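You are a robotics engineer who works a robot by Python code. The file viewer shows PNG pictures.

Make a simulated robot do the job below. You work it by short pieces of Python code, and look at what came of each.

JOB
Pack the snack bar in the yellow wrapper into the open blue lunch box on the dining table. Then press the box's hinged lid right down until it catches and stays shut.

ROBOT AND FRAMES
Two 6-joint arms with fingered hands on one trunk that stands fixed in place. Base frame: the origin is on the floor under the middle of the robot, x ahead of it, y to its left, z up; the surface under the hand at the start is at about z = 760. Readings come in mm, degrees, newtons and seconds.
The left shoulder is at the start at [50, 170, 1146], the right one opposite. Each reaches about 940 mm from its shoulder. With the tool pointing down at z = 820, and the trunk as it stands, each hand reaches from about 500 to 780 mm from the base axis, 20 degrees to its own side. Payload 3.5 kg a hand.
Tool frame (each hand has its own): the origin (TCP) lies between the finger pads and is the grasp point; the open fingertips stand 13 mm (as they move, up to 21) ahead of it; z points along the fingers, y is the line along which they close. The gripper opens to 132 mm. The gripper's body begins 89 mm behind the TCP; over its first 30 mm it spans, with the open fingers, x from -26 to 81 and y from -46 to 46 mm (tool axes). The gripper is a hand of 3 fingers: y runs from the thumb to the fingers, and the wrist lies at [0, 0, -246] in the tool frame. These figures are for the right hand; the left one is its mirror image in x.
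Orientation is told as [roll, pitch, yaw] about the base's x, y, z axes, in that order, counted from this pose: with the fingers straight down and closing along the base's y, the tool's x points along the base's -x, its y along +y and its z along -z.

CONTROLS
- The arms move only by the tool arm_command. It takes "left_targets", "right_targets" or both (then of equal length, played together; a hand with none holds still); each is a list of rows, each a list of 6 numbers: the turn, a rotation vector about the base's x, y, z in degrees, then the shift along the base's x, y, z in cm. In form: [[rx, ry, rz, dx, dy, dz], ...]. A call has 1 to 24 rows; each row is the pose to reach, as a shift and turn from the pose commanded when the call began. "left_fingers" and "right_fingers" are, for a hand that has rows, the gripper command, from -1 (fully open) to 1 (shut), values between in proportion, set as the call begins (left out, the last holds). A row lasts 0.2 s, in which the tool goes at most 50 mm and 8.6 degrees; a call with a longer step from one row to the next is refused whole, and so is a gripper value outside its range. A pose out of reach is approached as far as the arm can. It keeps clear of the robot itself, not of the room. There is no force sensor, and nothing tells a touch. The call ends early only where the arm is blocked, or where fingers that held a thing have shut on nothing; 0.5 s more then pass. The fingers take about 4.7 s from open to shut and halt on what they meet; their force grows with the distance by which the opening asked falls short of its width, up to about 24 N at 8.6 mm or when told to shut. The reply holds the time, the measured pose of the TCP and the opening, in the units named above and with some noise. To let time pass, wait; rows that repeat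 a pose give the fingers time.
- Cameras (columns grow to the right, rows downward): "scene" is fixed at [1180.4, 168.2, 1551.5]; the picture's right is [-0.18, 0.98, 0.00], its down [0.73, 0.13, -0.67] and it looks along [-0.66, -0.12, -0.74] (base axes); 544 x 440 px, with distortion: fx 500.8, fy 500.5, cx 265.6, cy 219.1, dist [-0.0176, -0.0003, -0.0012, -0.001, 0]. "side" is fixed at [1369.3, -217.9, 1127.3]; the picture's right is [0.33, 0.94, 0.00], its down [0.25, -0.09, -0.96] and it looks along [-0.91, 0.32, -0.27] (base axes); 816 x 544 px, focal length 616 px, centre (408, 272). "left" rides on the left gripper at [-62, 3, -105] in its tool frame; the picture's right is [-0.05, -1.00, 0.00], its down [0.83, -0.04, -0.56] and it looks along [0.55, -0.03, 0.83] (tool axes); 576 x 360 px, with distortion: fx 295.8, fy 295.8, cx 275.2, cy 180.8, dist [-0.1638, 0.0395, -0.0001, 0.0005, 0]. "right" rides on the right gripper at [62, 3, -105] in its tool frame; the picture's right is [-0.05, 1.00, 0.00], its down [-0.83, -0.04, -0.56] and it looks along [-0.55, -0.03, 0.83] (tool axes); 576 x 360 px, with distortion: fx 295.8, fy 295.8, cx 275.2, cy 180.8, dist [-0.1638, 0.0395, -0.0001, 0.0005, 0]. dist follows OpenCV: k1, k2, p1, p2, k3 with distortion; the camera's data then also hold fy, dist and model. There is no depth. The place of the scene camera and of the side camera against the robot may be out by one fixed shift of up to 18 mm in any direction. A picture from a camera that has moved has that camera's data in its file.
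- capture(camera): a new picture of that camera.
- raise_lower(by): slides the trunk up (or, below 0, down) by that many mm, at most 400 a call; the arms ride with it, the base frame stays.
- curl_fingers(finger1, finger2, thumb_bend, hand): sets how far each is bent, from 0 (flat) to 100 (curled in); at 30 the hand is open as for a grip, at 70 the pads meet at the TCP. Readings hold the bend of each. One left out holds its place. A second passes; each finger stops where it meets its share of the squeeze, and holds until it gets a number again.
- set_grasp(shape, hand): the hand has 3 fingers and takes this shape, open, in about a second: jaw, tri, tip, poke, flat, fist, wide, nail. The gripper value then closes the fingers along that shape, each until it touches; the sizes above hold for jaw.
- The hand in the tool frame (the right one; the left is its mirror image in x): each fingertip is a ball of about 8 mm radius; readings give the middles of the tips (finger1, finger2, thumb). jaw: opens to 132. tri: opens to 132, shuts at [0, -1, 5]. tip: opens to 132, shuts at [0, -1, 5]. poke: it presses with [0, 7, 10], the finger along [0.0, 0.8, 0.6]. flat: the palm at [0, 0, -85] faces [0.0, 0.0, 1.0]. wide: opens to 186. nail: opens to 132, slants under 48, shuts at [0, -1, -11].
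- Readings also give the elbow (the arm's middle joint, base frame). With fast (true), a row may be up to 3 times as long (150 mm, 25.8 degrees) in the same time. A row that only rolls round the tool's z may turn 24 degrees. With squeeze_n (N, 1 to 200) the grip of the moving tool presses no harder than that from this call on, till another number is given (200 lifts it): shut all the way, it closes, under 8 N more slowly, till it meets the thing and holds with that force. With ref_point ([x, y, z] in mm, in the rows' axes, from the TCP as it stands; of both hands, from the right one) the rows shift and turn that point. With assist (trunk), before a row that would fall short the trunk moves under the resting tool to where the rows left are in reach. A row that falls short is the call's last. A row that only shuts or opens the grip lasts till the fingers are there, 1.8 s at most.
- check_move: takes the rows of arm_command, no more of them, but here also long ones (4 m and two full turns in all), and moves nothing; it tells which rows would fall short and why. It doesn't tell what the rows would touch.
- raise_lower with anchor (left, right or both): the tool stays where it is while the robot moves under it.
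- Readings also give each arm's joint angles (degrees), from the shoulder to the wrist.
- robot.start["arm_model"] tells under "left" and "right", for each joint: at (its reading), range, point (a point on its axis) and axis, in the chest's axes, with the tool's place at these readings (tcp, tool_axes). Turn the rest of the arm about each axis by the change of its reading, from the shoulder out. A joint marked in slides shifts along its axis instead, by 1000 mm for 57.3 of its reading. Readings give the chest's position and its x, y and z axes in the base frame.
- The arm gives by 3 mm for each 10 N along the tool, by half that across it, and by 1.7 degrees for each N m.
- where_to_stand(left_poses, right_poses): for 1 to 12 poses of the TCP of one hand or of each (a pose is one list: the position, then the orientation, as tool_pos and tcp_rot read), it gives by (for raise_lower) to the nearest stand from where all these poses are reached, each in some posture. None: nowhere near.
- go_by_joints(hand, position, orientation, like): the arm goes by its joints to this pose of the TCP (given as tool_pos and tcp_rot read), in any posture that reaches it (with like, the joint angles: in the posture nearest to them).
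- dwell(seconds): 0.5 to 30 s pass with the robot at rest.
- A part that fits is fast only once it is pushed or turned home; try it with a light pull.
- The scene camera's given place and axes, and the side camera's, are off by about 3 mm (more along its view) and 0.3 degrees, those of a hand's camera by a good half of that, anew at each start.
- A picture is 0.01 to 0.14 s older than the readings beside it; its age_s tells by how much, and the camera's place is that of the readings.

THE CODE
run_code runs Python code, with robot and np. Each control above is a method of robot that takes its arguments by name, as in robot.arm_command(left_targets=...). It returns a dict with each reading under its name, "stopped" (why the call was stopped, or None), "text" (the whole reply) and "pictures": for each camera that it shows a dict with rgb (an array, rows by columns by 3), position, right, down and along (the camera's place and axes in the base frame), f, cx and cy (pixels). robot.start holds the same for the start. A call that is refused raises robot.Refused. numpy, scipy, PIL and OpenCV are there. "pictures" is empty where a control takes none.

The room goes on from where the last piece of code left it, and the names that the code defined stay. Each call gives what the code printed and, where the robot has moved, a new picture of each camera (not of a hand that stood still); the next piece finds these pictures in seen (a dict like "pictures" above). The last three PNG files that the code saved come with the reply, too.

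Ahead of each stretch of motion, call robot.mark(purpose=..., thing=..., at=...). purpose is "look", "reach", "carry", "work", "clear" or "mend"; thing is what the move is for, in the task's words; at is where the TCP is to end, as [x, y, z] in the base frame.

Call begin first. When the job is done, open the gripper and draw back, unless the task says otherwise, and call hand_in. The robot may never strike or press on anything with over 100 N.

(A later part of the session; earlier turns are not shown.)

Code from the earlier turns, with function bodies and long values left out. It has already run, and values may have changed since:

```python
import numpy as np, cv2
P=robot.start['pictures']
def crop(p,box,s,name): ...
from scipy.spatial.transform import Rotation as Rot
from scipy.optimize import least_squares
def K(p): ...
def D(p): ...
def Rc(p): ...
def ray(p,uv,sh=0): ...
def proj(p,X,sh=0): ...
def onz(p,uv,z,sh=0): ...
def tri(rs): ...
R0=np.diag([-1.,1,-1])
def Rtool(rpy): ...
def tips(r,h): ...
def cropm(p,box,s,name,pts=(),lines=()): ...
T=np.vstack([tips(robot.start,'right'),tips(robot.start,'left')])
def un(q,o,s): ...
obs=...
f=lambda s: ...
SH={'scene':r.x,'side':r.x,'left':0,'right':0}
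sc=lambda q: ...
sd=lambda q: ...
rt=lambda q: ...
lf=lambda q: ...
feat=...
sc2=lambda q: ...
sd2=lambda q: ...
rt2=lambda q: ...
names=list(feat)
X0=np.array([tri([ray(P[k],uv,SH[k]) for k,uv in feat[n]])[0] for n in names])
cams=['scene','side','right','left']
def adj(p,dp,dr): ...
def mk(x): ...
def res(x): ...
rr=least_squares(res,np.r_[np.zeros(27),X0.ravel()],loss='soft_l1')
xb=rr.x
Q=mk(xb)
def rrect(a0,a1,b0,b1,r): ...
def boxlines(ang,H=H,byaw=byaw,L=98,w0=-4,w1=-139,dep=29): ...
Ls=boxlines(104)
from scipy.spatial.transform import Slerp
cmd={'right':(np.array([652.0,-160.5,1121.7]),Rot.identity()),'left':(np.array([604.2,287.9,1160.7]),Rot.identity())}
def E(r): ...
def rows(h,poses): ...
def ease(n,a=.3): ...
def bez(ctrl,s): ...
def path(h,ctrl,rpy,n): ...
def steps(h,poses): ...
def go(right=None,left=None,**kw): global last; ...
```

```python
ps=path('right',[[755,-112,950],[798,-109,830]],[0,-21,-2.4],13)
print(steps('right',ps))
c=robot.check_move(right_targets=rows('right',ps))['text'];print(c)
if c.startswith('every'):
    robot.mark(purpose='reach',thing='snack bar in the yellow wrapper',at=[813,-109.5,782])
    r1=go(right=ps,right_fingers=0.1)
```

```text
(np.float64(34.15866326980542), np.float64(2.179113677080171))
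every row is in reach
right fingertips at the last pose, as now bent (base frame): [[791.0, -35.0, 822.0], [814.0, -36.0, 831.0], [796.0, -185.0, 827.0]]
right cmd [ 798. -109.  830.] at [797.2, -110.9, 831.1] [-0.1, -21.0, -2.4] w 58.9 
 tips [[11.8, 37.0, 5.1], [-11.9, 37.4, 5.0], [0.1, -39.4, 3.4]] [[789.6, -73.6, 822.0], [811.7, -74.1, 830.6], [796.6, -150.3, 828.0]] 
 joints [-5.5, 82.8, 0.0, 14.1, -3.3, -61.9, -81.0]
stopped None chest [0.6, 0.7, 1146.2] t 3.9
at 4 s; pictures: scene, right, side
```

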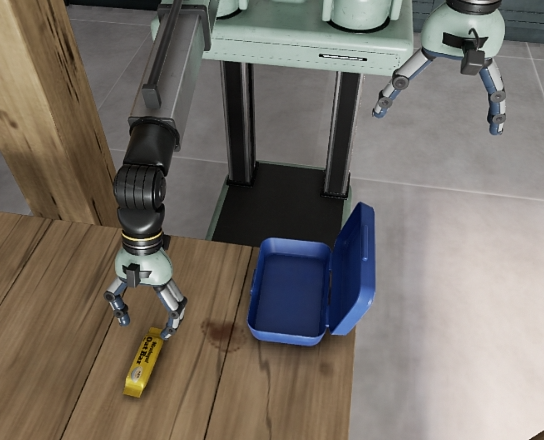

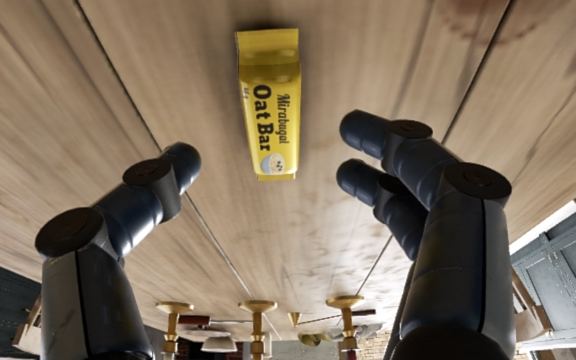

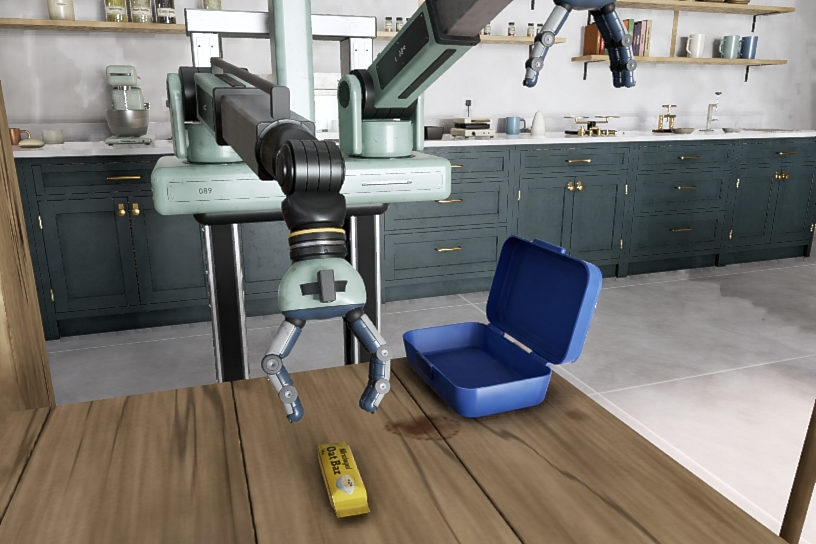

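```python
S1=dict(seen)
def fixcam(p,k):
    q=dict(Q[k]);q['rgb']=p['rgb'];return q
pr=S1['right'];print(pr['position'])
Xs={n:tri([ray(Q[k],uv) for k,uv in feat[n]])[0] for n in names}
bn=['bar x+ y-','bar x+ y+','bar x- y-','bar x- y+','O','bowl']
cropm(pr,(150,10,400,210),5,'a.png',list(proj(pr,[Xs[n] for n in bn]))+list(proj(pr,tips(r1,'right'))))
cropm(fixcam(S1['side'],'side'),(250,340,410,440),7,'b.png',proj(Q['side'],tips(r1,'right')))
cropm(fixcam(S1['scene'],'scene'),(95,280,200,350),9,'c.png',proj(Q['scene'],tips(r1,'right')))
```

```text
[ 703.3 -104.1  908.3]
at 4 s; pictures: a.png, b.png, c.png
```

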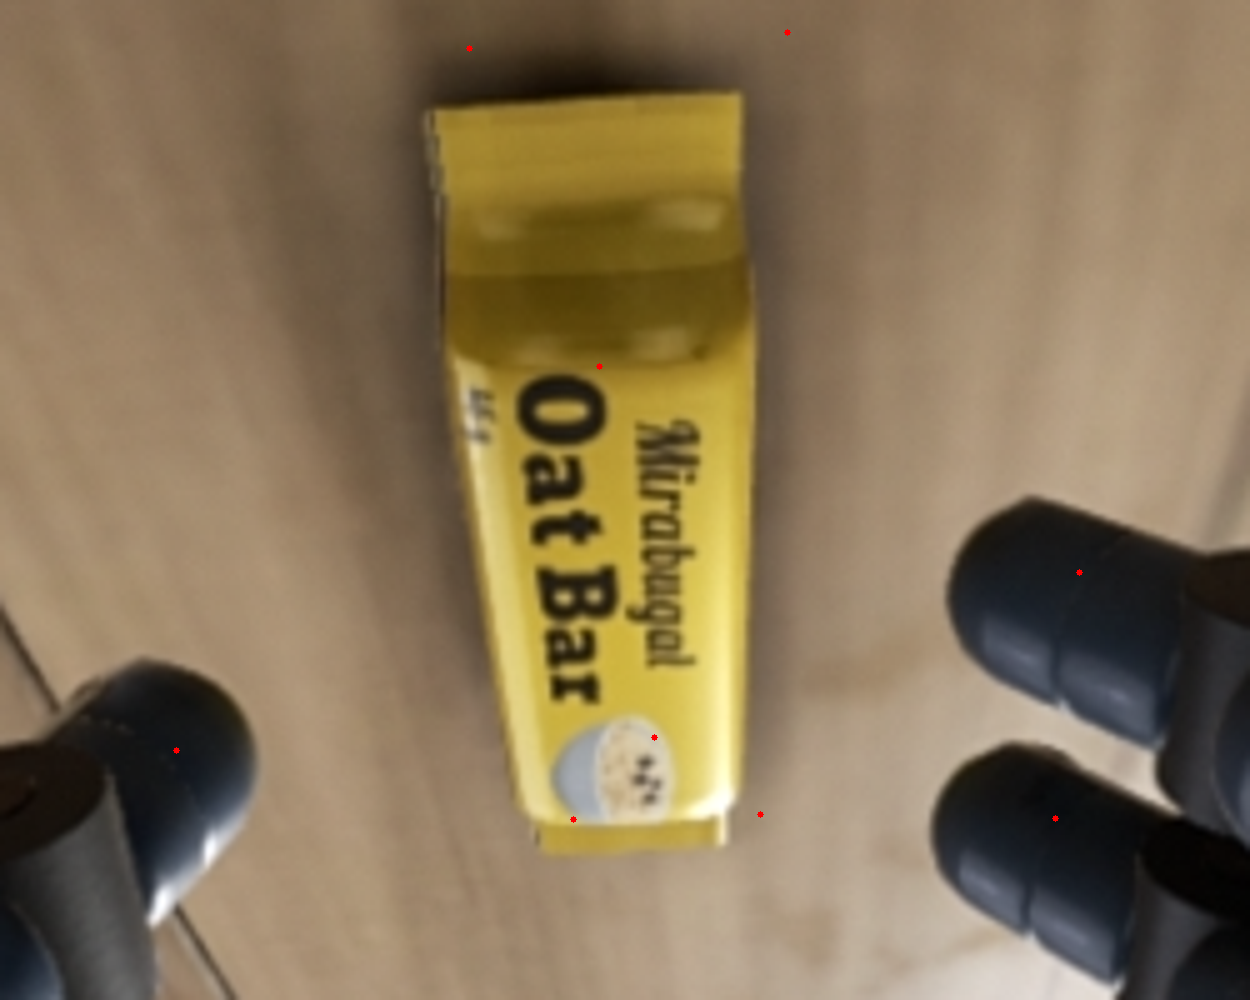

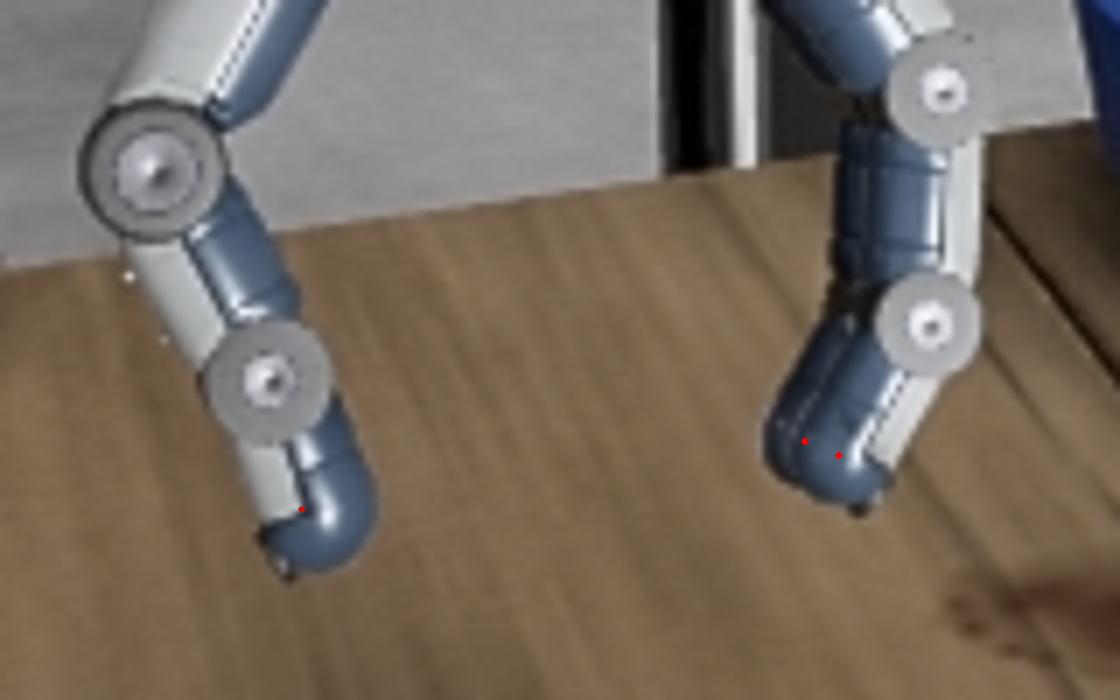

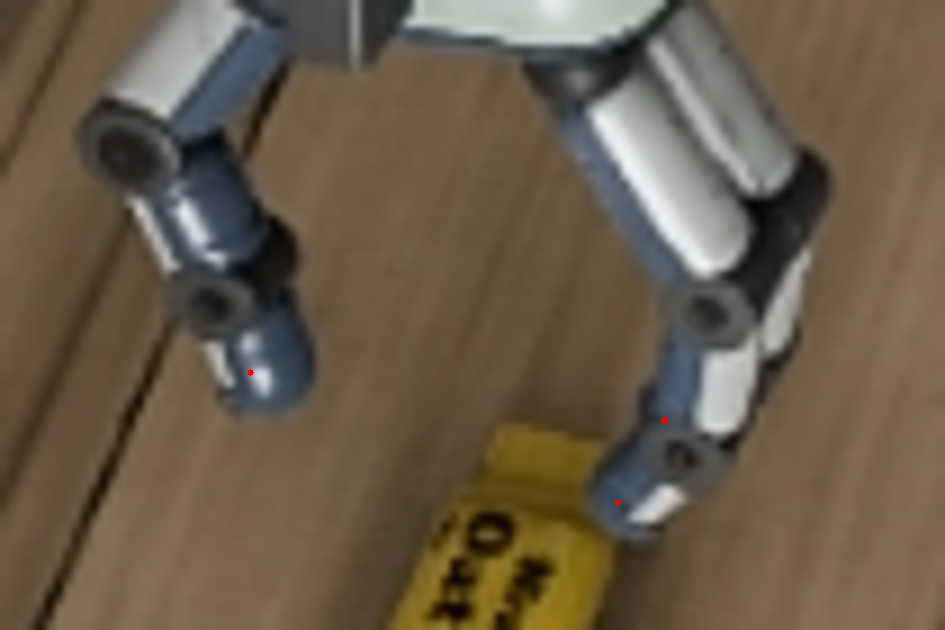

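```python
P2=dict(P);P2['r2']=pr
r2=lambda q:('r2',un(q,(150,10),5))
for n,q in zip(bn,[(541,855),(727,846),(434,108),(742,92),(562,410),(614,768)]): feat[n]=[o for o in feat[n] if o[0]!='r2']+[r2(q)]
T2=np.vstack([T,tips(r1,'right')])
obs2={'scene':obs['scene']+[(8,un((272,374),(95,280),9)),(7,un((628,499),(95,280),9))],
'side':obs['side']+[(8,un((320,516),(250,340),7)),(7,un((845,457),(250,340),7))]}
tipobs=[(6,r2((1048,597))[1]),(7,r2((1018,830))[1]),(8,r2((160,760))[1])]
def mk(x):
    o={k:adj(P[k],x[3+6*i:6+6*i]+x[:3],x[6+6*i:9+6*i]) for i,k in enumerate(cams[:2])}
    for k,i,j in(('right',2,27),('r2',2,30),('left',3,33)):
        R=Rc(P2[k]).T;o[k]=adj(P2[k],R@x[3+6*i:6+6*i]+x[j:j+3],R@x[6+6*i:9+6*i])
    return o
def res(x):
    Q=mk(x);X=x[36:].reshape(-1,3);r=[x[:3]/10,x[27:30]/1.5,x[30:33]/.4,x[33:36]/2]
    for i in range(4):
        s=1 if i<2 else .6
        r+= [x[3+6*i:6+6*i]/(3*s),x[6+6*i:9+6*i]/(.3*s)]
    for k in obs2:
        for i,uv in obs2[k]: r.append((proj(Q[k],T2[i])[0]-uv)/(1.5 if i<6 else .8))
    for i,uv in tipobs: r.append((proj(Q['r2'],T2[i])[0]-uv)/2)
    for j,n in enumerate(names):
        for k,uv in feat[n]: r.append((proj(Q[k],X[j])[0]-uv)/(.6 if n!='stain' else 2))
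    return np.concatenate(r)
rr=least_squares(res,np.r_[np.zeros(36),X0.ravel()],loss='soft_l1')
xb=rr.x;Q=mk(xb)
np.set_printoptions(precision=2)
print(xb[:3],xb[3:27].reshape(4,6),xb[27:36],np.sqrt(np.mean(rr.fun**2)))
np.set_printoptions(precision=1)
for n in names: print(n,*tri([ray(Q[k],uv) for k,uv in feat[n]]))
# table height by plane sweep on the wood's texture
def ortho(p,z,xr,yr):
    xs,ys=np.meshgrid(np.arange(*xr,1.),np.arange(*yr,1.),indexing='ij')
    uv=proj(p,np.c_[xs.ravel(),ys.ravel(),np.full(xs.size,z)]).reshape(*xs.shape,2).astype(np.float32)
    g=cv2.remap(cv2.cvtColor(p['rgb'],cv2.COLOR_RGB2GRAY).astype(np.float32),uv[...,0],uv[...,1],cv2.INTER_LINEAR)
    return cv2.GaussianBlur(g,(0,0),1.5)-cv2.GaussianBlur(g,(0,0),8)
for a,b in[('scene','side'),('scene','right'),('side','right')]:
  for xr,yr in[((700,860),(-70,30)),((700,900),(-260,-150))]:
    zs=np.arange(748,772,1.);c=[np.corrcoef(ortho(Q[a],z,xr,yr).ravel(),ortho(Q[b],z,xr,yr).ravel())[0,1] for z in zs]
    print(a,b,zs[np.argmax(c)],round(max(c),2))
```

```text
[-2.33 -5.61  6.27] [[ 0.9   0.05  2.51 -0.32 -0.36 -0.35]
 [-1.14 -0.5  -1.65 -0.35 -0.08 -0.  ]
 [ 2.25 -1.22 -2.02 -0.05  0.09 -0.04]
 [ 0.63 -0.27 -0.32  0.08  0.03 -0.01]] [ 2.77 -0.08  0.86 -0.15  0.09 -0.09  0.54 -0.75  0.14] 0.6522480634868589
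hinge gap far(x+) [691.8 183.3 805.4] [0.8, 0.8, 0.6]
hinge gap near [615.3 180.7 803. ] [1.3, 1.2, 0.2, 0.7]
hinge end x+ [733.7 184.6 804.5] [0.6, 0.1, 0.6]
tab x+ [688.  226.6 942.5] [0.1, 0.1]
tab x- [617.8 224.7 942. ] [0.3, 0.4, 0.4]
catch x+ [683.8  40.9 801.8] [1.4, 1.7, 2.9]
bar x+ y- [ 894.5 -130.1  769.9] [1.0, 0.5, 0.2, 0.7]
bar x+ y+ [ 896.1 -100.3  769.7] [0.3, 0.3, 0.3, 0.4]
bar x- y- [ 769.1 -124.4  770.3] [0.1, 0.4, 0.4]
bar x- y+ [770.7 -94.3 769.9] [0.4, 0.3, 0.3, 0.2]
O [ 799.1 -115.3  781.3] [0.3, 0.3, 0.3, 0.4]
bowl [ 862.1 -115.   779.9] [0.3, 0.3, 0.8, 0.7]
stain [753.   -4.6 757.7] [2.0, 1.5, 1.1]
scene side 760.0 0.97
scene side 761.0 0.74
scene right 761.0 0.97
scene right 762.0 0.97
side right 761.0 0.97
side right 762.0 0.72
at 4 s; pictures: none, as the robot has not moved
```

```python
ps=path('right',[[815,-109.6,778.8]],[0,-21,-2.6],5)
c=robot.check_move(right_targets=rows('right',ps))['text'];print(c)
if c.startswith('every'):
    robot.mark(purpose='reach',thing='snack bar in the yellow wrapper',at=[815,-111,780])
    go(right=ps)
    r2_=go(right=[cmd['right']],right_fingers=1,squeeze_n=12)
```

```text
every row is in reach
right fingertips at the last pose, as now bent (base frame): [[807.0, -73.0, 771.0], [829.0, -74.0, 779.0], [814.0, -149.0, 776.0]]
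right cmd [ 815.  -109.6  778.8] at [814.3, -109.8, 780.4] [0.0, -21.0, -2.3] w 58.9 
 tips [[11.8, 37.0, 5.1], [-11.9, 37.4, 5.0], [0.1, -39.4, 3.4]] [[806.6, -72.5, 771.4], [828.7, -72.9, 780.0], [813.8, -149.2, 777.2]] 
 joints [-5.4, 78.8, 0.0, 15.6, -3.3, -57.9, -81.0]
stopped None chest [0.7, 0.7, 1146.2] t 5.4
right cmd [ 815.  -109.6  778.8] at [814.4, -109.8, 780.5] [0.0, -21.1, -2.5] w 29.4 
 tips [[11.8, 23.4, 5.1], [-10.8, 21.8, 5.0], [0.1, -21.8, 3.8]] [[806.3, -86.0, 771.5], [827.2, -88.5, 779.7], [814.7, -131.6, 776.9]] 
 joints [-5.4, 78.8, 0.0, 15.6, -3.3, -57.9, -81.0]
stopped None chest [0.6, 0.7, 1146.2] t 7.4
at 7 s; pictures: scene, right, side
```

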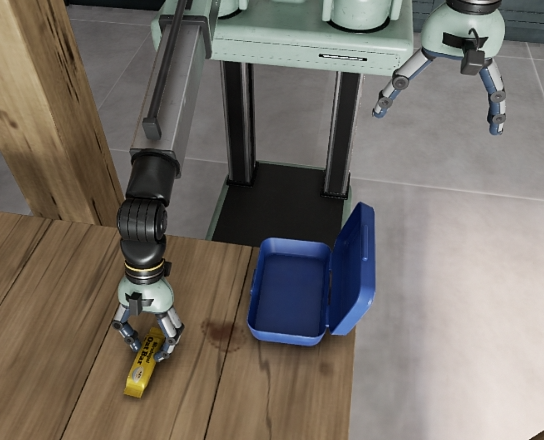

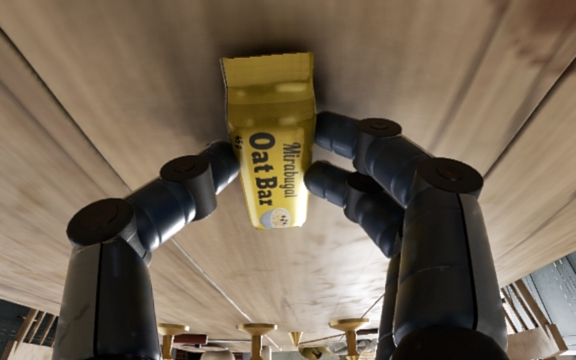

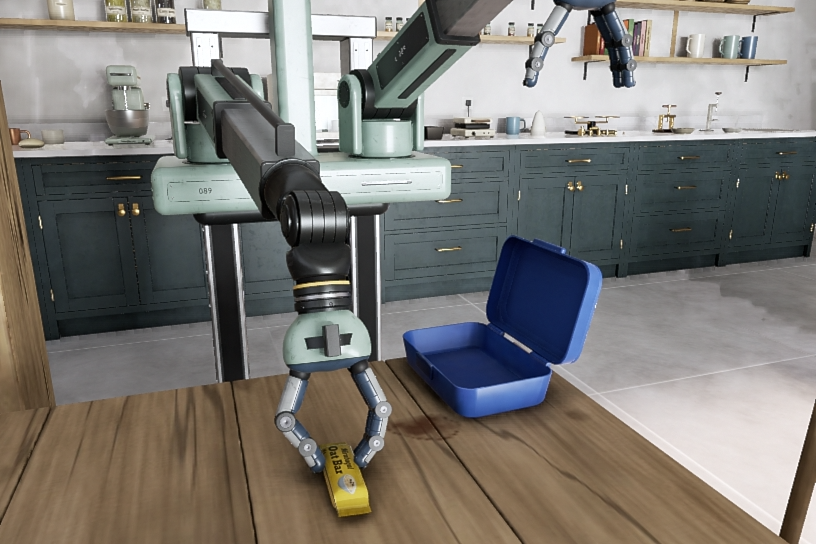

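```python
G0=seen['right']
ps=path('right',[[808,-108,890],[641,100,915],[640,110,835]],[0,-21,2.1],15)
print(steps('right',ps));print(np.array([p for p,_ in ps]))
c=robot.check_move(right_targets=rows('right',ps))['text'];print(c)
if c.startswith('every'):
    robot.mark(purpose='carry',thing='snack bar in the yellow wrapper',at=[640,110,784])
    r3=go(right=ps)
```

```text
(np.float64(30.896663783021516), np.float64(0.4199756503479326))
[[ 814.5 -109.3  784.7]
 [ 812.3 -107.4  797.1]
 [ 806.3 -101.   814.6]
 [ 794.7  -87.7  834.3]
 [ 778.4  -68.3  851.7]
 [ 760.5  -46.6  864.5]
 [ 741.9  -23.6  873.4]
 [ 722.9    0.   879.1]
 [ 703.7   24.2  881.7]
 [ 684.7   48.5  880.8]
 [ 666.2   72.5  875.3]
 [ 651.6   92.   865.1]
 [ 643.2  104.   852.2]
 [ 640.4  108.9  840.8]
 [ 640.   110.   835. ]]
every row is in reach
right fingertips at the last pose, as now bent (base frame): [[629.0, 133.0, 827.0], [652.0, 132.0, 836.0], [642.0, 88.0, 832.0]]
right cmd [640. 110. 835.] at [639.6, 108.9, 837.0] [-0.1, -21.1, 2.2] w 26.9 
 tips [[11.2, 24.1, 6.3], [-12.3, 19.0, 3.0], [0.2, -20.9, 3.2]] [[630.5, 132.7, 827.1], [651.4, 128.4, 838.6], [641.4, 88.0, 834.0]] 
 joints [-28.9, 82.2, 0.0, 9.0, -10.5, -63.5, -60.2]
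stopped None chest [0.5, 1.0, 1146.2] t 10.9
at 11 s; pictures: scene, right, side
```

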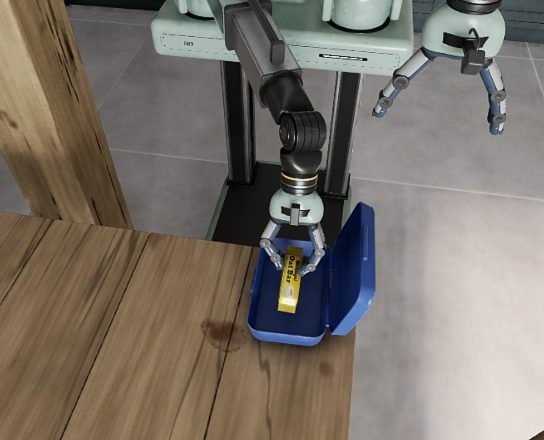

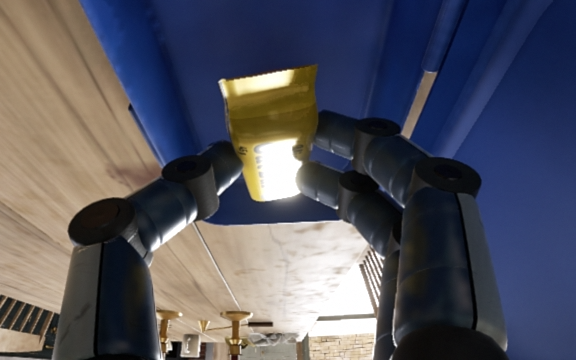

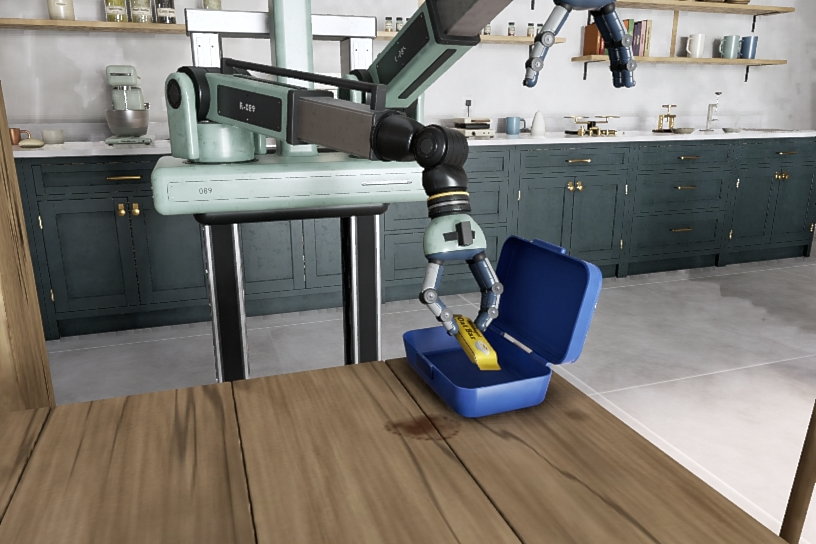

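```python
S3=dict(seen)
def handcam(p,i=2):
    R=Rc(p).T;return adj(p,R@xb[3+6*i:6+6*i],R@xb[6+6*i:9+6*i])
cropm(S3['right'],(190,40,370,220),5,'a.png')
cropm(S3['side'],(420,290,530,390),8,'b.png')
cropm(S3['scene'],(255,235,330,325),9,'c.png')
```

```text
at 11 s; pictures: a.png, b.png, c.png
```

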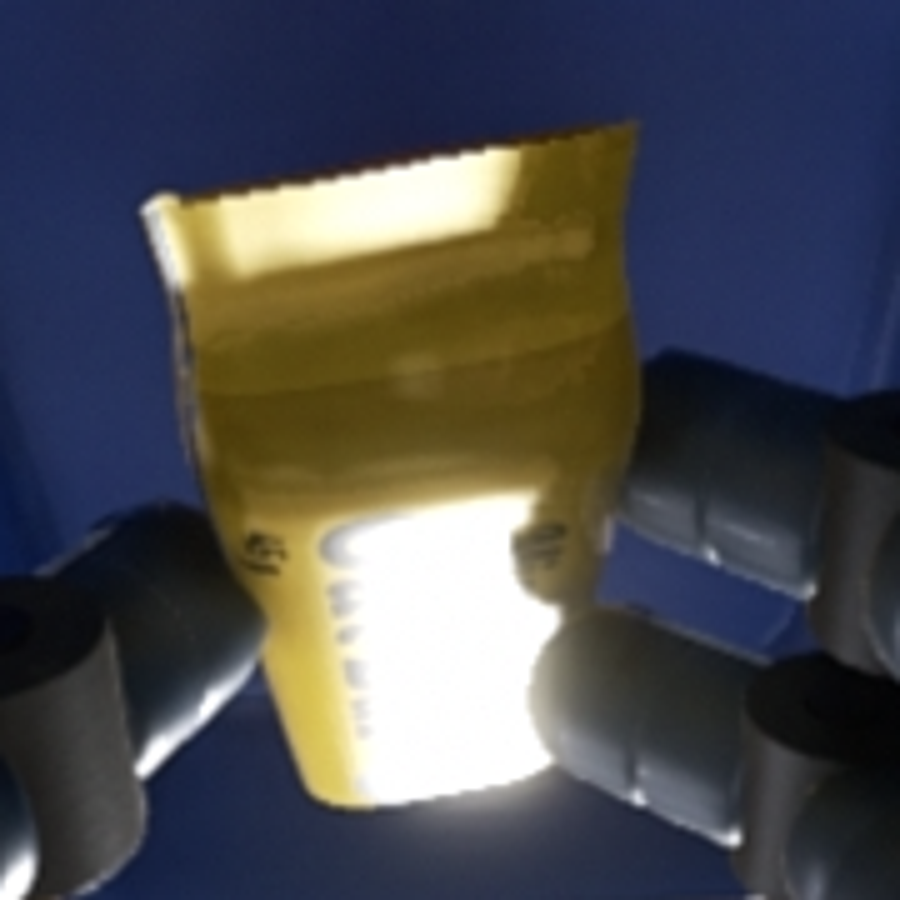

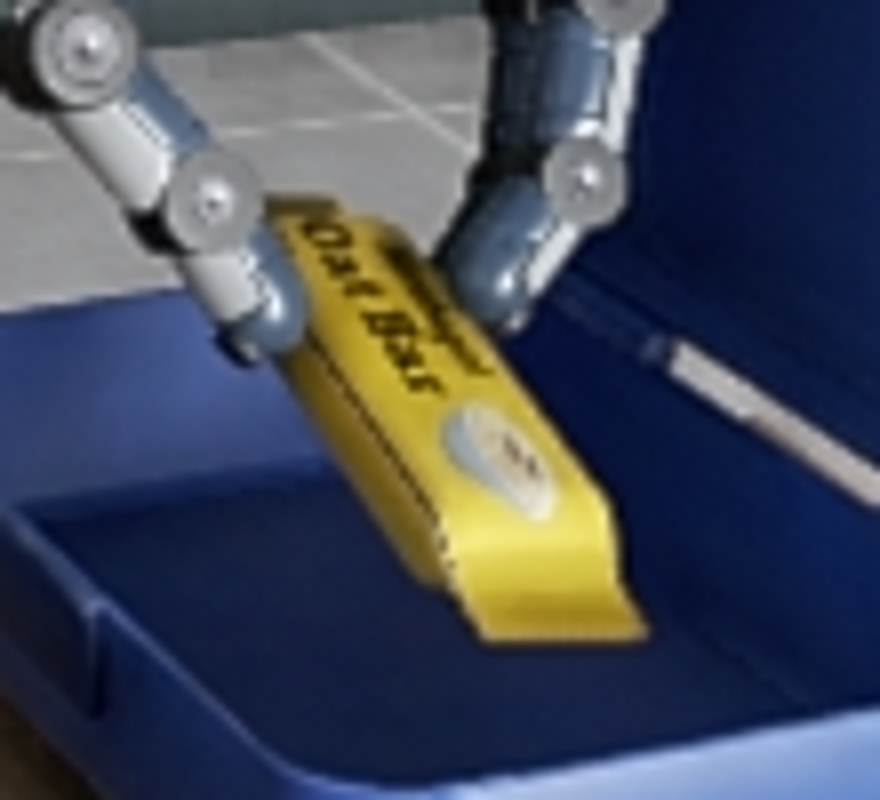

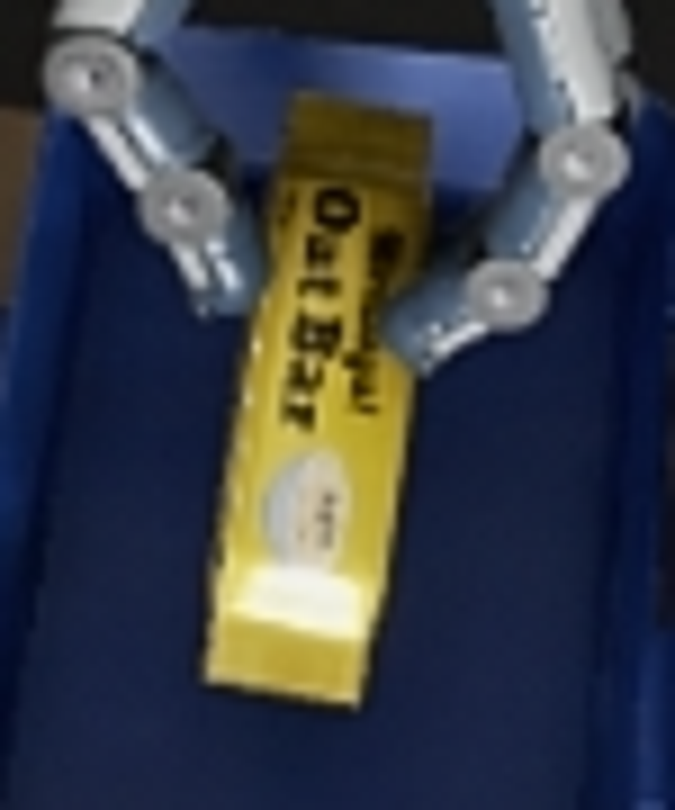

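```python
hc=handcam(S3['right'])
a=lambda q:ray(hc,un(q,(190,40),5)); b=lambda q:ray(Q['side'],un(q,(420,290),8)); c=lambda q:ray(Q['scene'],un(q,(255,235),9))
C=[tri([b((480,642)),c((203,683))]),tri([b((651,638)),c((358,709))]),tri([a((142,205)),c((294,91))]),tri([a((638,121)),c((434,104))])]
for x in C: print(x)
```

```text
(array([717. ,  95.4, 802.8]), [0.5, 0.5])
(array([715.4, 126.1, 798.3]), [0.1, 0.1])
(array([596.6,  94.5, 838.5]), [0.3, 0.3])
(array([593.1, 123.9, 836. ]), [0.4, 0.4])
at 11 s; pictures: none, as the robot has not moved
```

```python
ps=path('right',[[638,110.5,786.5]],[0,-35,2.1],7)
print(steps('right',ps))
c=robot.check_move(right_targets=rows('right',ps))['text'];print(c)
if c.startswith('every'):
    robot.mark(purpose='carry',thing='snack bar in the yellow wrapper',at=[638,110,788])
    r4=go(right=ps)
    if not r4['stopped']:
        robot.mark(purpose='clear',thing='snack bar in the yellow wrapper',at=[600,-100,925])
        r5=go(right=[cmd['right']],right_fingers=0.2)
```

```text
(np.float64(9.295081337108096), np.float64(2.6806956405187203))
every row is in reach
right fingertips at the last pose, as now bent (base frame): [[631.0, 134.0, 776.0], [649.0, 129.0, 791.0], [640.0, 90.0, 785.0]]
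right cmd [638.  110.5 786.5] at [637.4, 109.2, 789.8] [0.1, -35.0, 2.1] w 23.2 
 tips [[11.7, 22.9, 3.8], [-11.9, 13.0, 2.6], [-0.4, -18.9, 3.7]] [[629.1, 131.8, 780.0], [648.1, 122.6, 794.5], [640.6, 90.4, 787.0]] 
 joints [-31.6, 73.7, 0.0, 7.2, -23.5, -44.8, -48.0]
stopped None chest [0.2, 1.0, 1146.3] t 12.8
right cmd [638.  110.5 786.5] at [638.1, 109.2, 787.6] [0.0, -35.0, 2.1] w 52.3 
 tips [[11.7, 34.6, 4.8], [-11.7, 34.6, 5.6], [-1.2, -34.8, 4.3]] [[630.0, 143.5, 777.0], [649.6, 144.2, 789.7], [642.8, 74.5, 784.8]] 
 joints [-31.5, 73.6, 0.0, 7.2, -23.5, -44.7, -48.0]
stopped None chest [0.4, 1.0, 1146.2] t 14.0
at 14 s; pictures: scene, right, side
```

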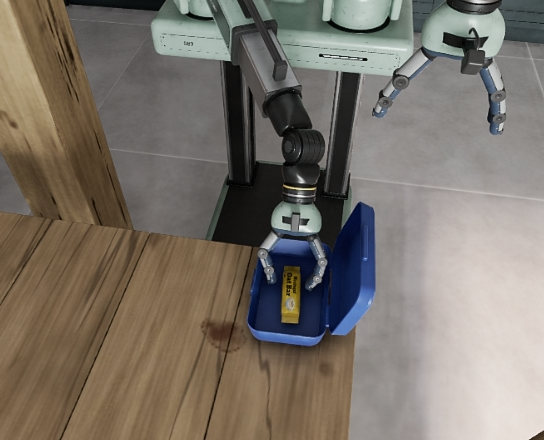

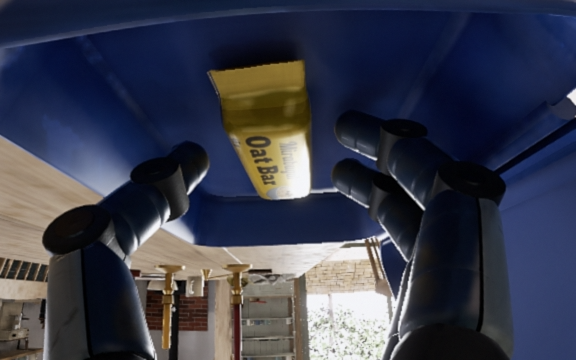

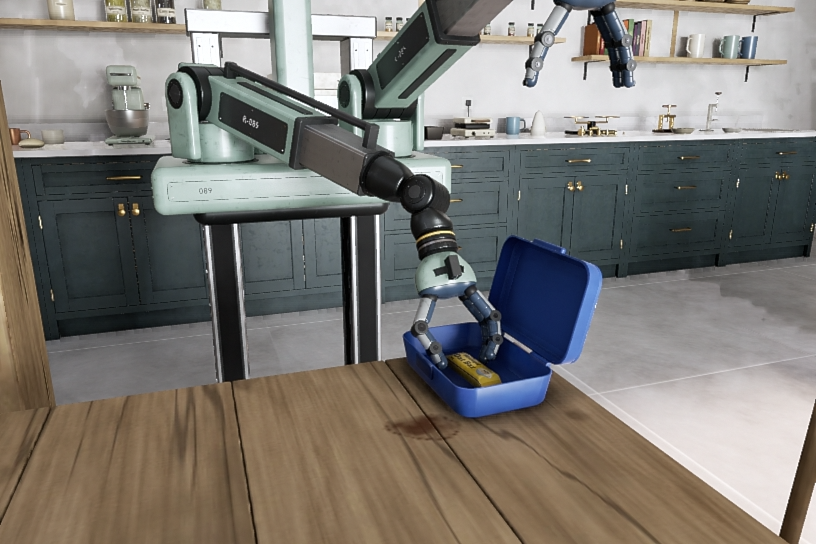

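```python
print('post foot',onz(Q['left'],(446,103),0),onz(Q['left'],(434,142),0))
ps=path('right',[[628,110,900],[630,70,915],[630,-90,915]],[0,-35,40],12)
print(steps('right',ps));print(np.array([p for p,_ in ps]))
c=robot.check_move(right_targets=rows('right',ps))['text'];print(c)
if c.startswith('every'):
    robot.mark(purpose='clear',thing='snack bar in the yellow wrapper',at=[630,-90,915])
    r6=go(right=ps)
```

```text
post foot [ 300.9 -521.6    0. ] [  98.7 -527.4    0. ]
(np.float64(31.634473637162362), np.float64(4.233265198985809))
[[637.4 110.4 793.4]
 [636.1 109.8 809. ]
 [634.1 107.  833.3]
 [631.9  97.9 863. ]
 [630.5  78.4 887.5]
 [629.9  50.5 902.1]
 [629.8  19.8 909.4]
 [629.9 -11.7 912.8]
 [629.9 -42.9 914.4]
 [630.  -67.4 914.9]
 [630.  -83.1 915. ]
 [630.  -90.  915. ]]
every row is in reach
right fingertips at the last pose, as now bent (base frame): [[602.0, -68.0, 905.0], [617.0, -56.0, 919.0], [654.0, -116.0, 913.0]]
right cmd [630. -90. 915.] at [629.1, -89.7, 916.2] [0.2, -35.2, 39.7] w 52.1 
 tips [[11.7, 34.6, 4.8], [-11.8, 34.3, 5.4], [-1.2, -34.8, 4.3]] [[601.7, -67.5, 905.6], [616.9, -55.2, 918.7], [654.0, -114.2, 913.3]] 
 joints [1.4, 86.8, 0.0, 3.0, 25.7, -61.6, -138.5]
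stopped None chest [0.4, 0.7, 1146.2] t 17.0
at 17 s; pictures: scene, right, side
```

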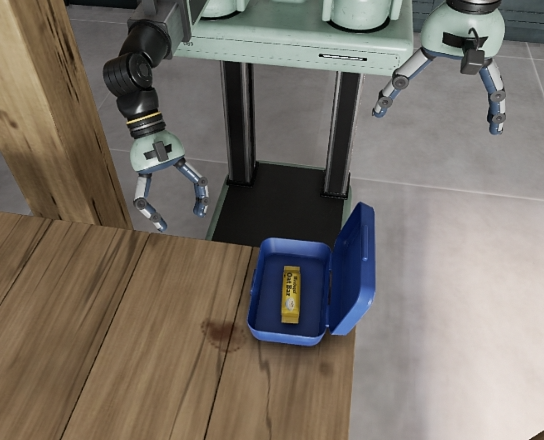

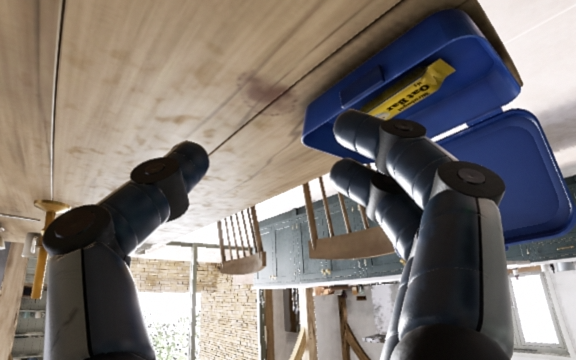

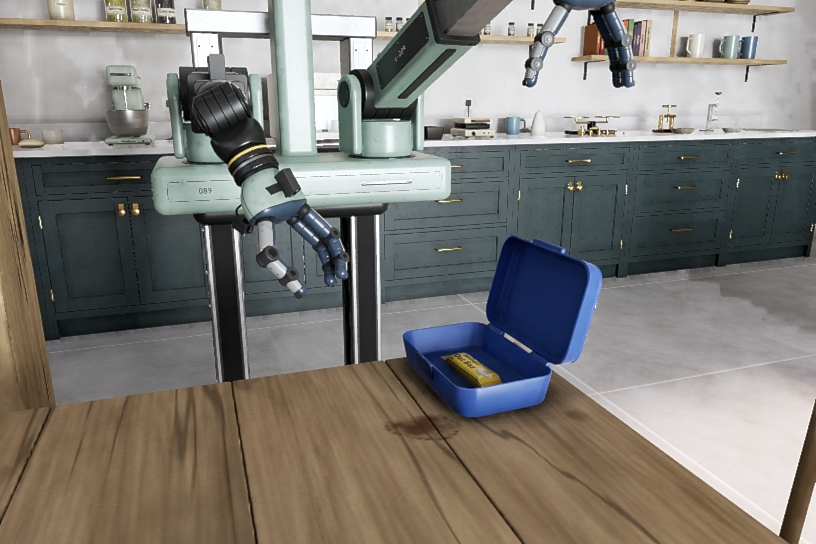

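```python
S6=dict(seen)
H=np.array([654.0,182.2,804.3]);byaw=2.0
def overlay(S,ang,dep=26,H=H,byaw=2.0):
    Ls=boxlines(ang,H=H,byaw=byaw,L=104,w0=-3,w1=-139,dep=dep);Ls.pop(1)
    cropm(fixcam(S['scene'],'scene'),(230,190,400,360),6,'a.png',lines=[proj(Q['scene'],l) for l in Ls])
    cropm(fixcam(S['side'],'side'),(390,220,620,430),5,'b.png',lines=[proj(Q['side'],l) for l in Ls])
    hc=handcam(S['right'])
    dens=lambda l:np.vstack([np.linspace(a,b,8) for a,b in zip(l[:-1],l[1:])])
    cropm(hc,(286,0,576,260),4,'c.png',lines=[proj(hc,dens(l)) for l in Ls])
overlay(S6,105)
```

```text
at 17 s; pictures: a.png, b.png, c.png
```

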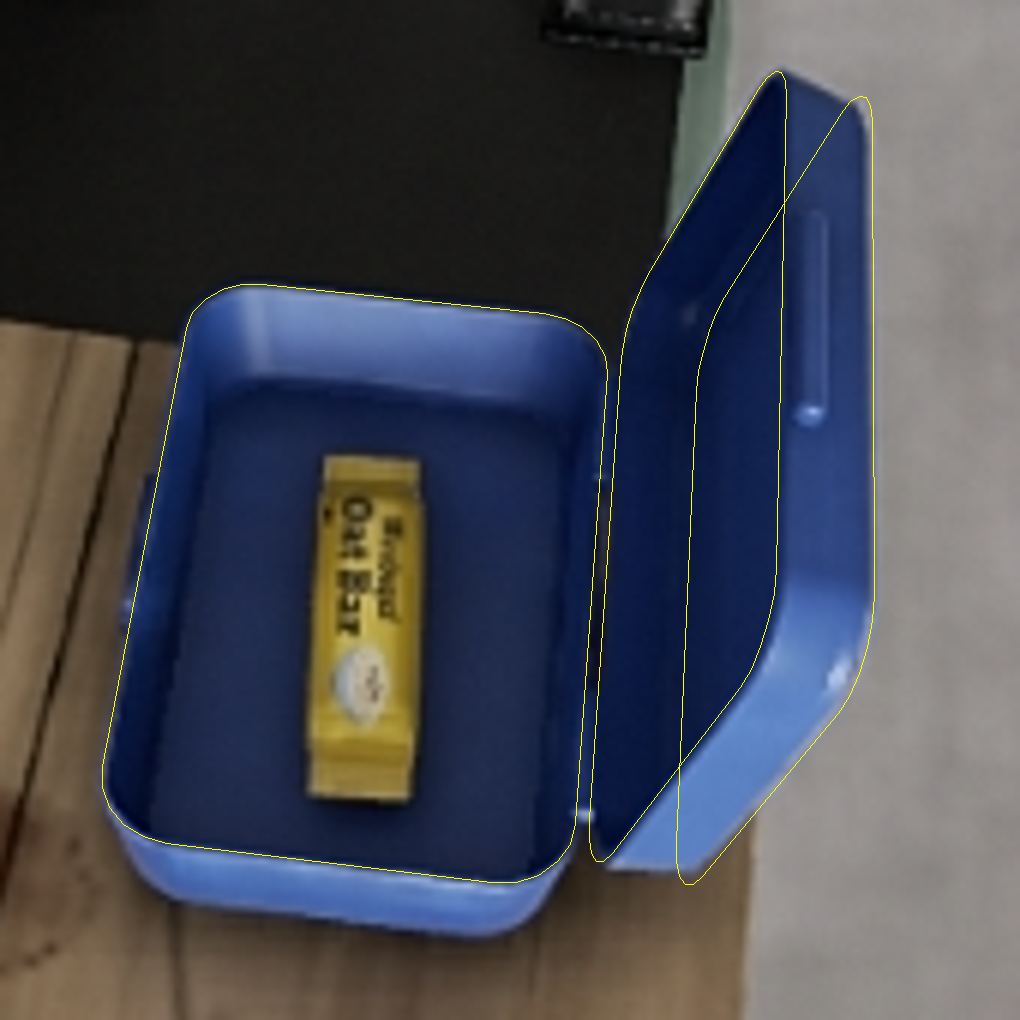

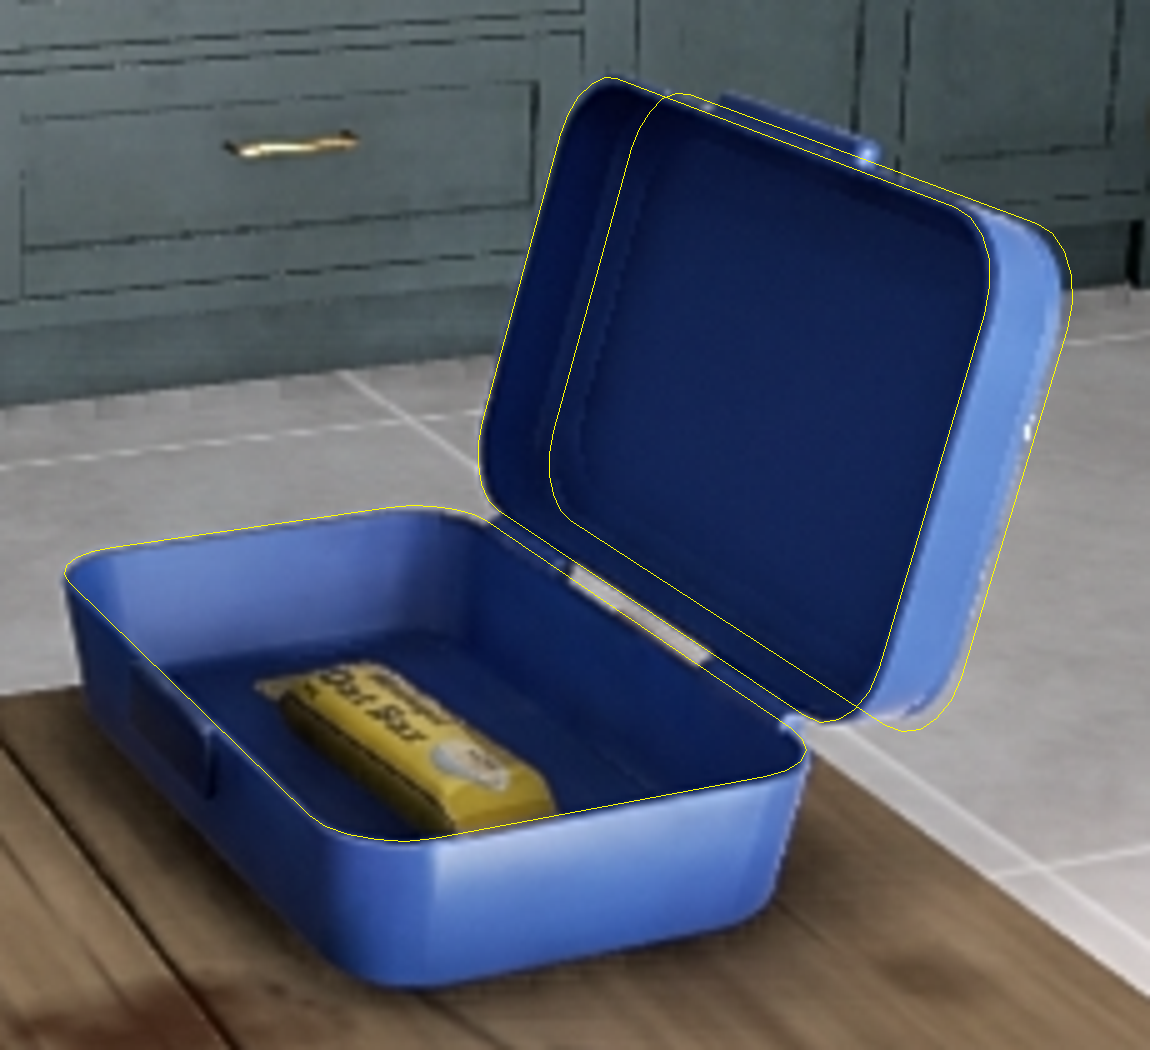

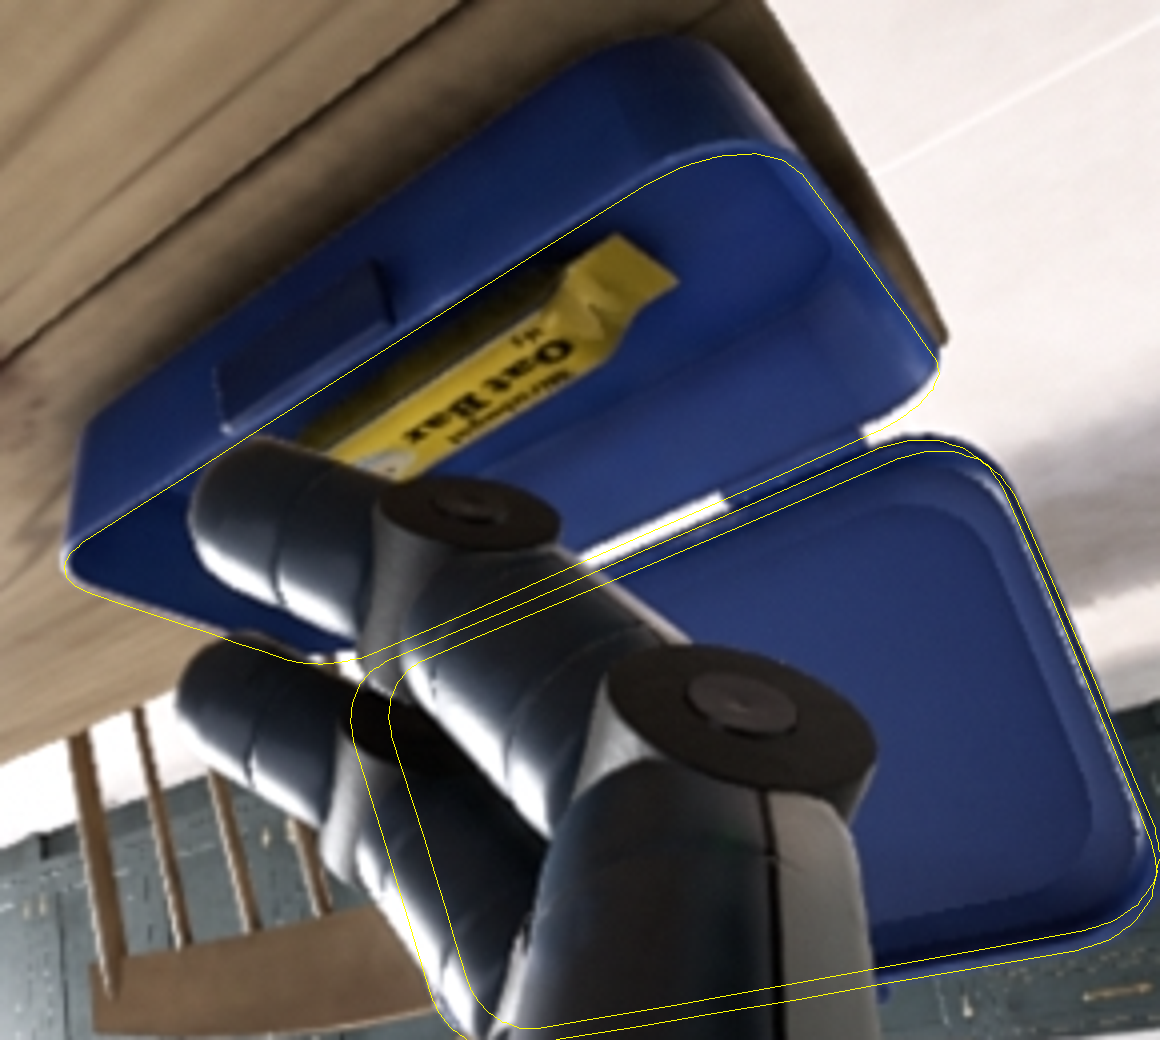

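```python
Rb=Rot.from_euler('z',byaw,degrees=True)
def lidpose(a,off=0,r=115,dep=26,H=None):
    H=globals()['H'] if H is None else H
    phi=max(0,a-6)*50/99;A=np.radians(a);b=np.radians(a-phi)
    h=max(9*np.sin(b)+4*np.cos(b)+9,13)
    p=r*np.array([0,-np.cos(A),np.sin(A)])+(dep+h+off)*np.array([0,np.sin(A),np.cos(A)])
    return H+Rb.apply(p),E([-phi,0,byaw])
pe,re=lidpose(105,15);print(pe,re.as_euler('xyz',degrees=True))
ps=path('left',[[625,300,1040],[648,312,930],pe],[-50,0,byaw],19)
print(steps('left',ps))
edge=H+Rb.apply(136*np.array([0,.259,.966])+26*np.array([0,.966,-.259]))
for i,(p,r) in enumerate(ps):
    w=max(0,132-28*(i+1)*.2);th=p+r.as_matrix()@R0@np.array([0,-9-w/2,4])
    print(i,p,round(w),'thumb-edge',(th-edge)[1:])
c=robot.check_move(left_targets=rows('left',ps))['text'];print(c)
c2=robot.check_move(left_targets=rows('left',ps[3::5]+[lidpose(a) for a in range(105,-1,-15)]))['text'];print(c2)
if c.startswith('every') and c2.startswith('every'):
    robot.mark(purpose='reach',thing="lunch box's hinged lid",at=list(map(float,pe)))
    l1=go(left=ps,left_fingers=1,squeeze_n=200)
```

```text
[650.9 269.5 899.9] [-50.   0.   2.]
(np.float64(19.268604217931404), np.float64(3.5298705088872917))
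0 [ 604.7  288.2 1157.5] 126 thumb-edge [-26.5 225.3]
1 [ 605.9  288.9 1151. ] 121 thumb-edge [-23.1 220.3]
2 [ 607.6  289.9 1141.3] 115 thumb-edge [-19.4 212.5]
3 [ 609.9  291.2 1128.1] 110 thumb-edge [-15.2 202. ]
4 [ 612.8  292.7 1111.7] 104 thumb-edge [-10.6 188.5]
5 [ 616.2  294.5 1092.9] 98 thumb-edge [ -5.7 172.9]
6 [ 619.7  296.  1074.1] 93 thumb-edge [ -0.8 156.7]
7 [ 623.2  297.4 1055.2] 87 thumb-edge [  4.  140.2]
8 [ 626.8  298.5 1036.2] 82 thumb-edge [  8.6 123.3]
9 [ 630.3  299.1 1017.3] 76 thumb-edge [ 12.9 106. ]
10 [633.9 299.2 998.4] 70 thumb-edge [16.5 88.3]
11 [637.4 298.5 979.5] 65 thumb-edge [19.4 70.2]
12 [640.9 296.8 960.6] 59 thumb-edge [21.2 51.9]
13 [644.3 293.5 942. ] 54 thumb-edge [21.3 33.5]
14 [647.1 288.6 926.3] 48 thumb-edge [19.6 17.3]
15 [649.  282.8 914.4] 42 thumb-edge [16.5  4.6]
16 [650.2 276.8 906.5] 37 thumb-edge [13.1 -4.7]
17 [650.7 272.1 901.9] 31 thumb-edge [ 10.6 -11. ]
18 [650.9 269.5 899.9] 26 thumb-edge [ 10.  -14.9]
every row is in reach
left fingertips at the last pose, as now bent (base frame): [[662.0, 314.0, 842.0], [638.0, 313.0, 842.0], [653.0, 218.0, 956.0]]
every row is in reach
left fingertips at the last pose, as now bent (base frame): [[668.0, 142.0, 840.0], [644.0, 141.0, 840.0], [661.0, -8.0, 841.0]]
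left cmd [650.9 269.5 899.9] at [651.8, 271.2, 902.3] [-50.2, -0.4, 2.0] w 52.8 
 tips [[-12.6, 16.6, 6.5], [12.8, 15.4, 5.7], [-0.7, -66.6, 3.3]] [[664.3, 277.3, 885.5], [638.9, 276.2, 886.7], [653.7, 226.1, 951.4]] 
 joints [25.9, 82.7, 0.0, 14.1, 46.2, -103.1, 68.3]
stopped None chest [0.2, 0.9, 1146.3] t 21.3
at 22 s; pictures: scene, left, side
```

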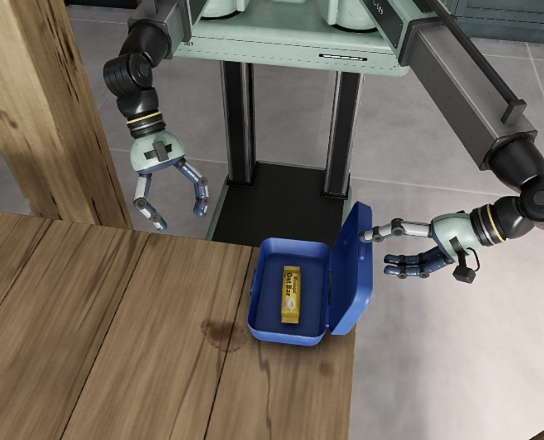

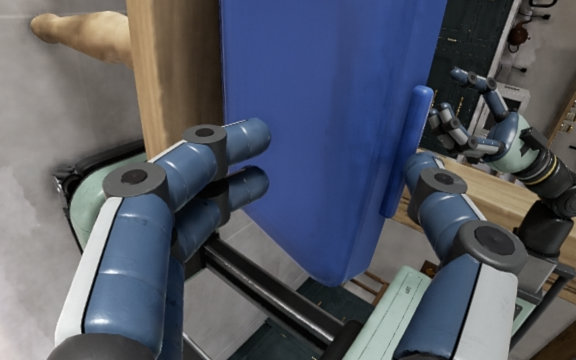

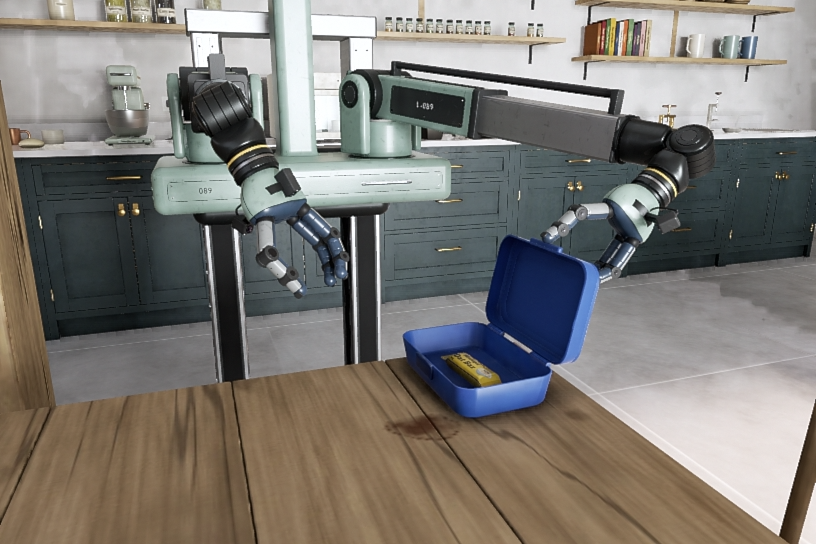

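```python
S7=dict(seen)
print(l1['text'])
cp=robot.capture(camera='left');print(cp['text'])
cropm(cp['pictures']['left'],(340,70,540,270),5,'a.png')
Ls=boxlines(103,H=H,byaw=byaw,L=104,w0=-3,w1=-139,dep=25);Ls.pop(1)
cropm(fixcam(S7['side'],'side'),(390,180,670,430),4,'b.png',lines=[proj(Q['side'],l) for l in Ls])
cropm(fixcam(S7['scene'],'scene'),(240,190,460,360),5,'c.png',lines=[proj(Q['scene'],l) for l in Ls])
```

```text
clock: 21.3
left_tool_pos: [651.8, 271.2, 902.3]
left_tcp_rot: [-50.2, -0.4, 2.0]
left_width: 52.8
left_shape: jaw
left_bend: [65.0, 65.0, 40.0]
left_fingertips: [[-12.6, 16.6, 6.5], [12.8, 15.4, 5.7], [-0.7, -66.6, 3.3]]
left_joint angles: [25.9, 82.7, 0.0, 14.1, 46.2, -103.1, 68.3]
left_elbow: [554.0, 414.4, 1072.2]
right_tool_pos: [629.0, -89.6, 916.3]
right_tcp_rot: [0.3, -35.1, 39.6]
right_width: 52.1
right_shape: jaw
right_bend: [54.0, 54.0, 54.0]
right_fingertips: [[11.7, 34.6, 4.8], [-11.8, 34.3, 5.4], [-1.2, -34.8, 4.3]]
right_joint angles: [1.4, 86.8, 0.0, 3.0, 25.6, -61.6, -138.4]
right_elbow: [423.6, -177.9, 1128.9]
left joints allow a turn about the tool's z of: [240.0, -100.0]
trunk travel left (down, up): [-631.0, 79.0]
chest position: [0.2, 0.9, 1146.3]
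chest axes: [[1.0, 0.0, 0.0], [0.0, 1.0, -0.0003], [0.0, 0.0003, 1.0]]
taken
at 24 s; pictures: a.png, b.png, c.png
```

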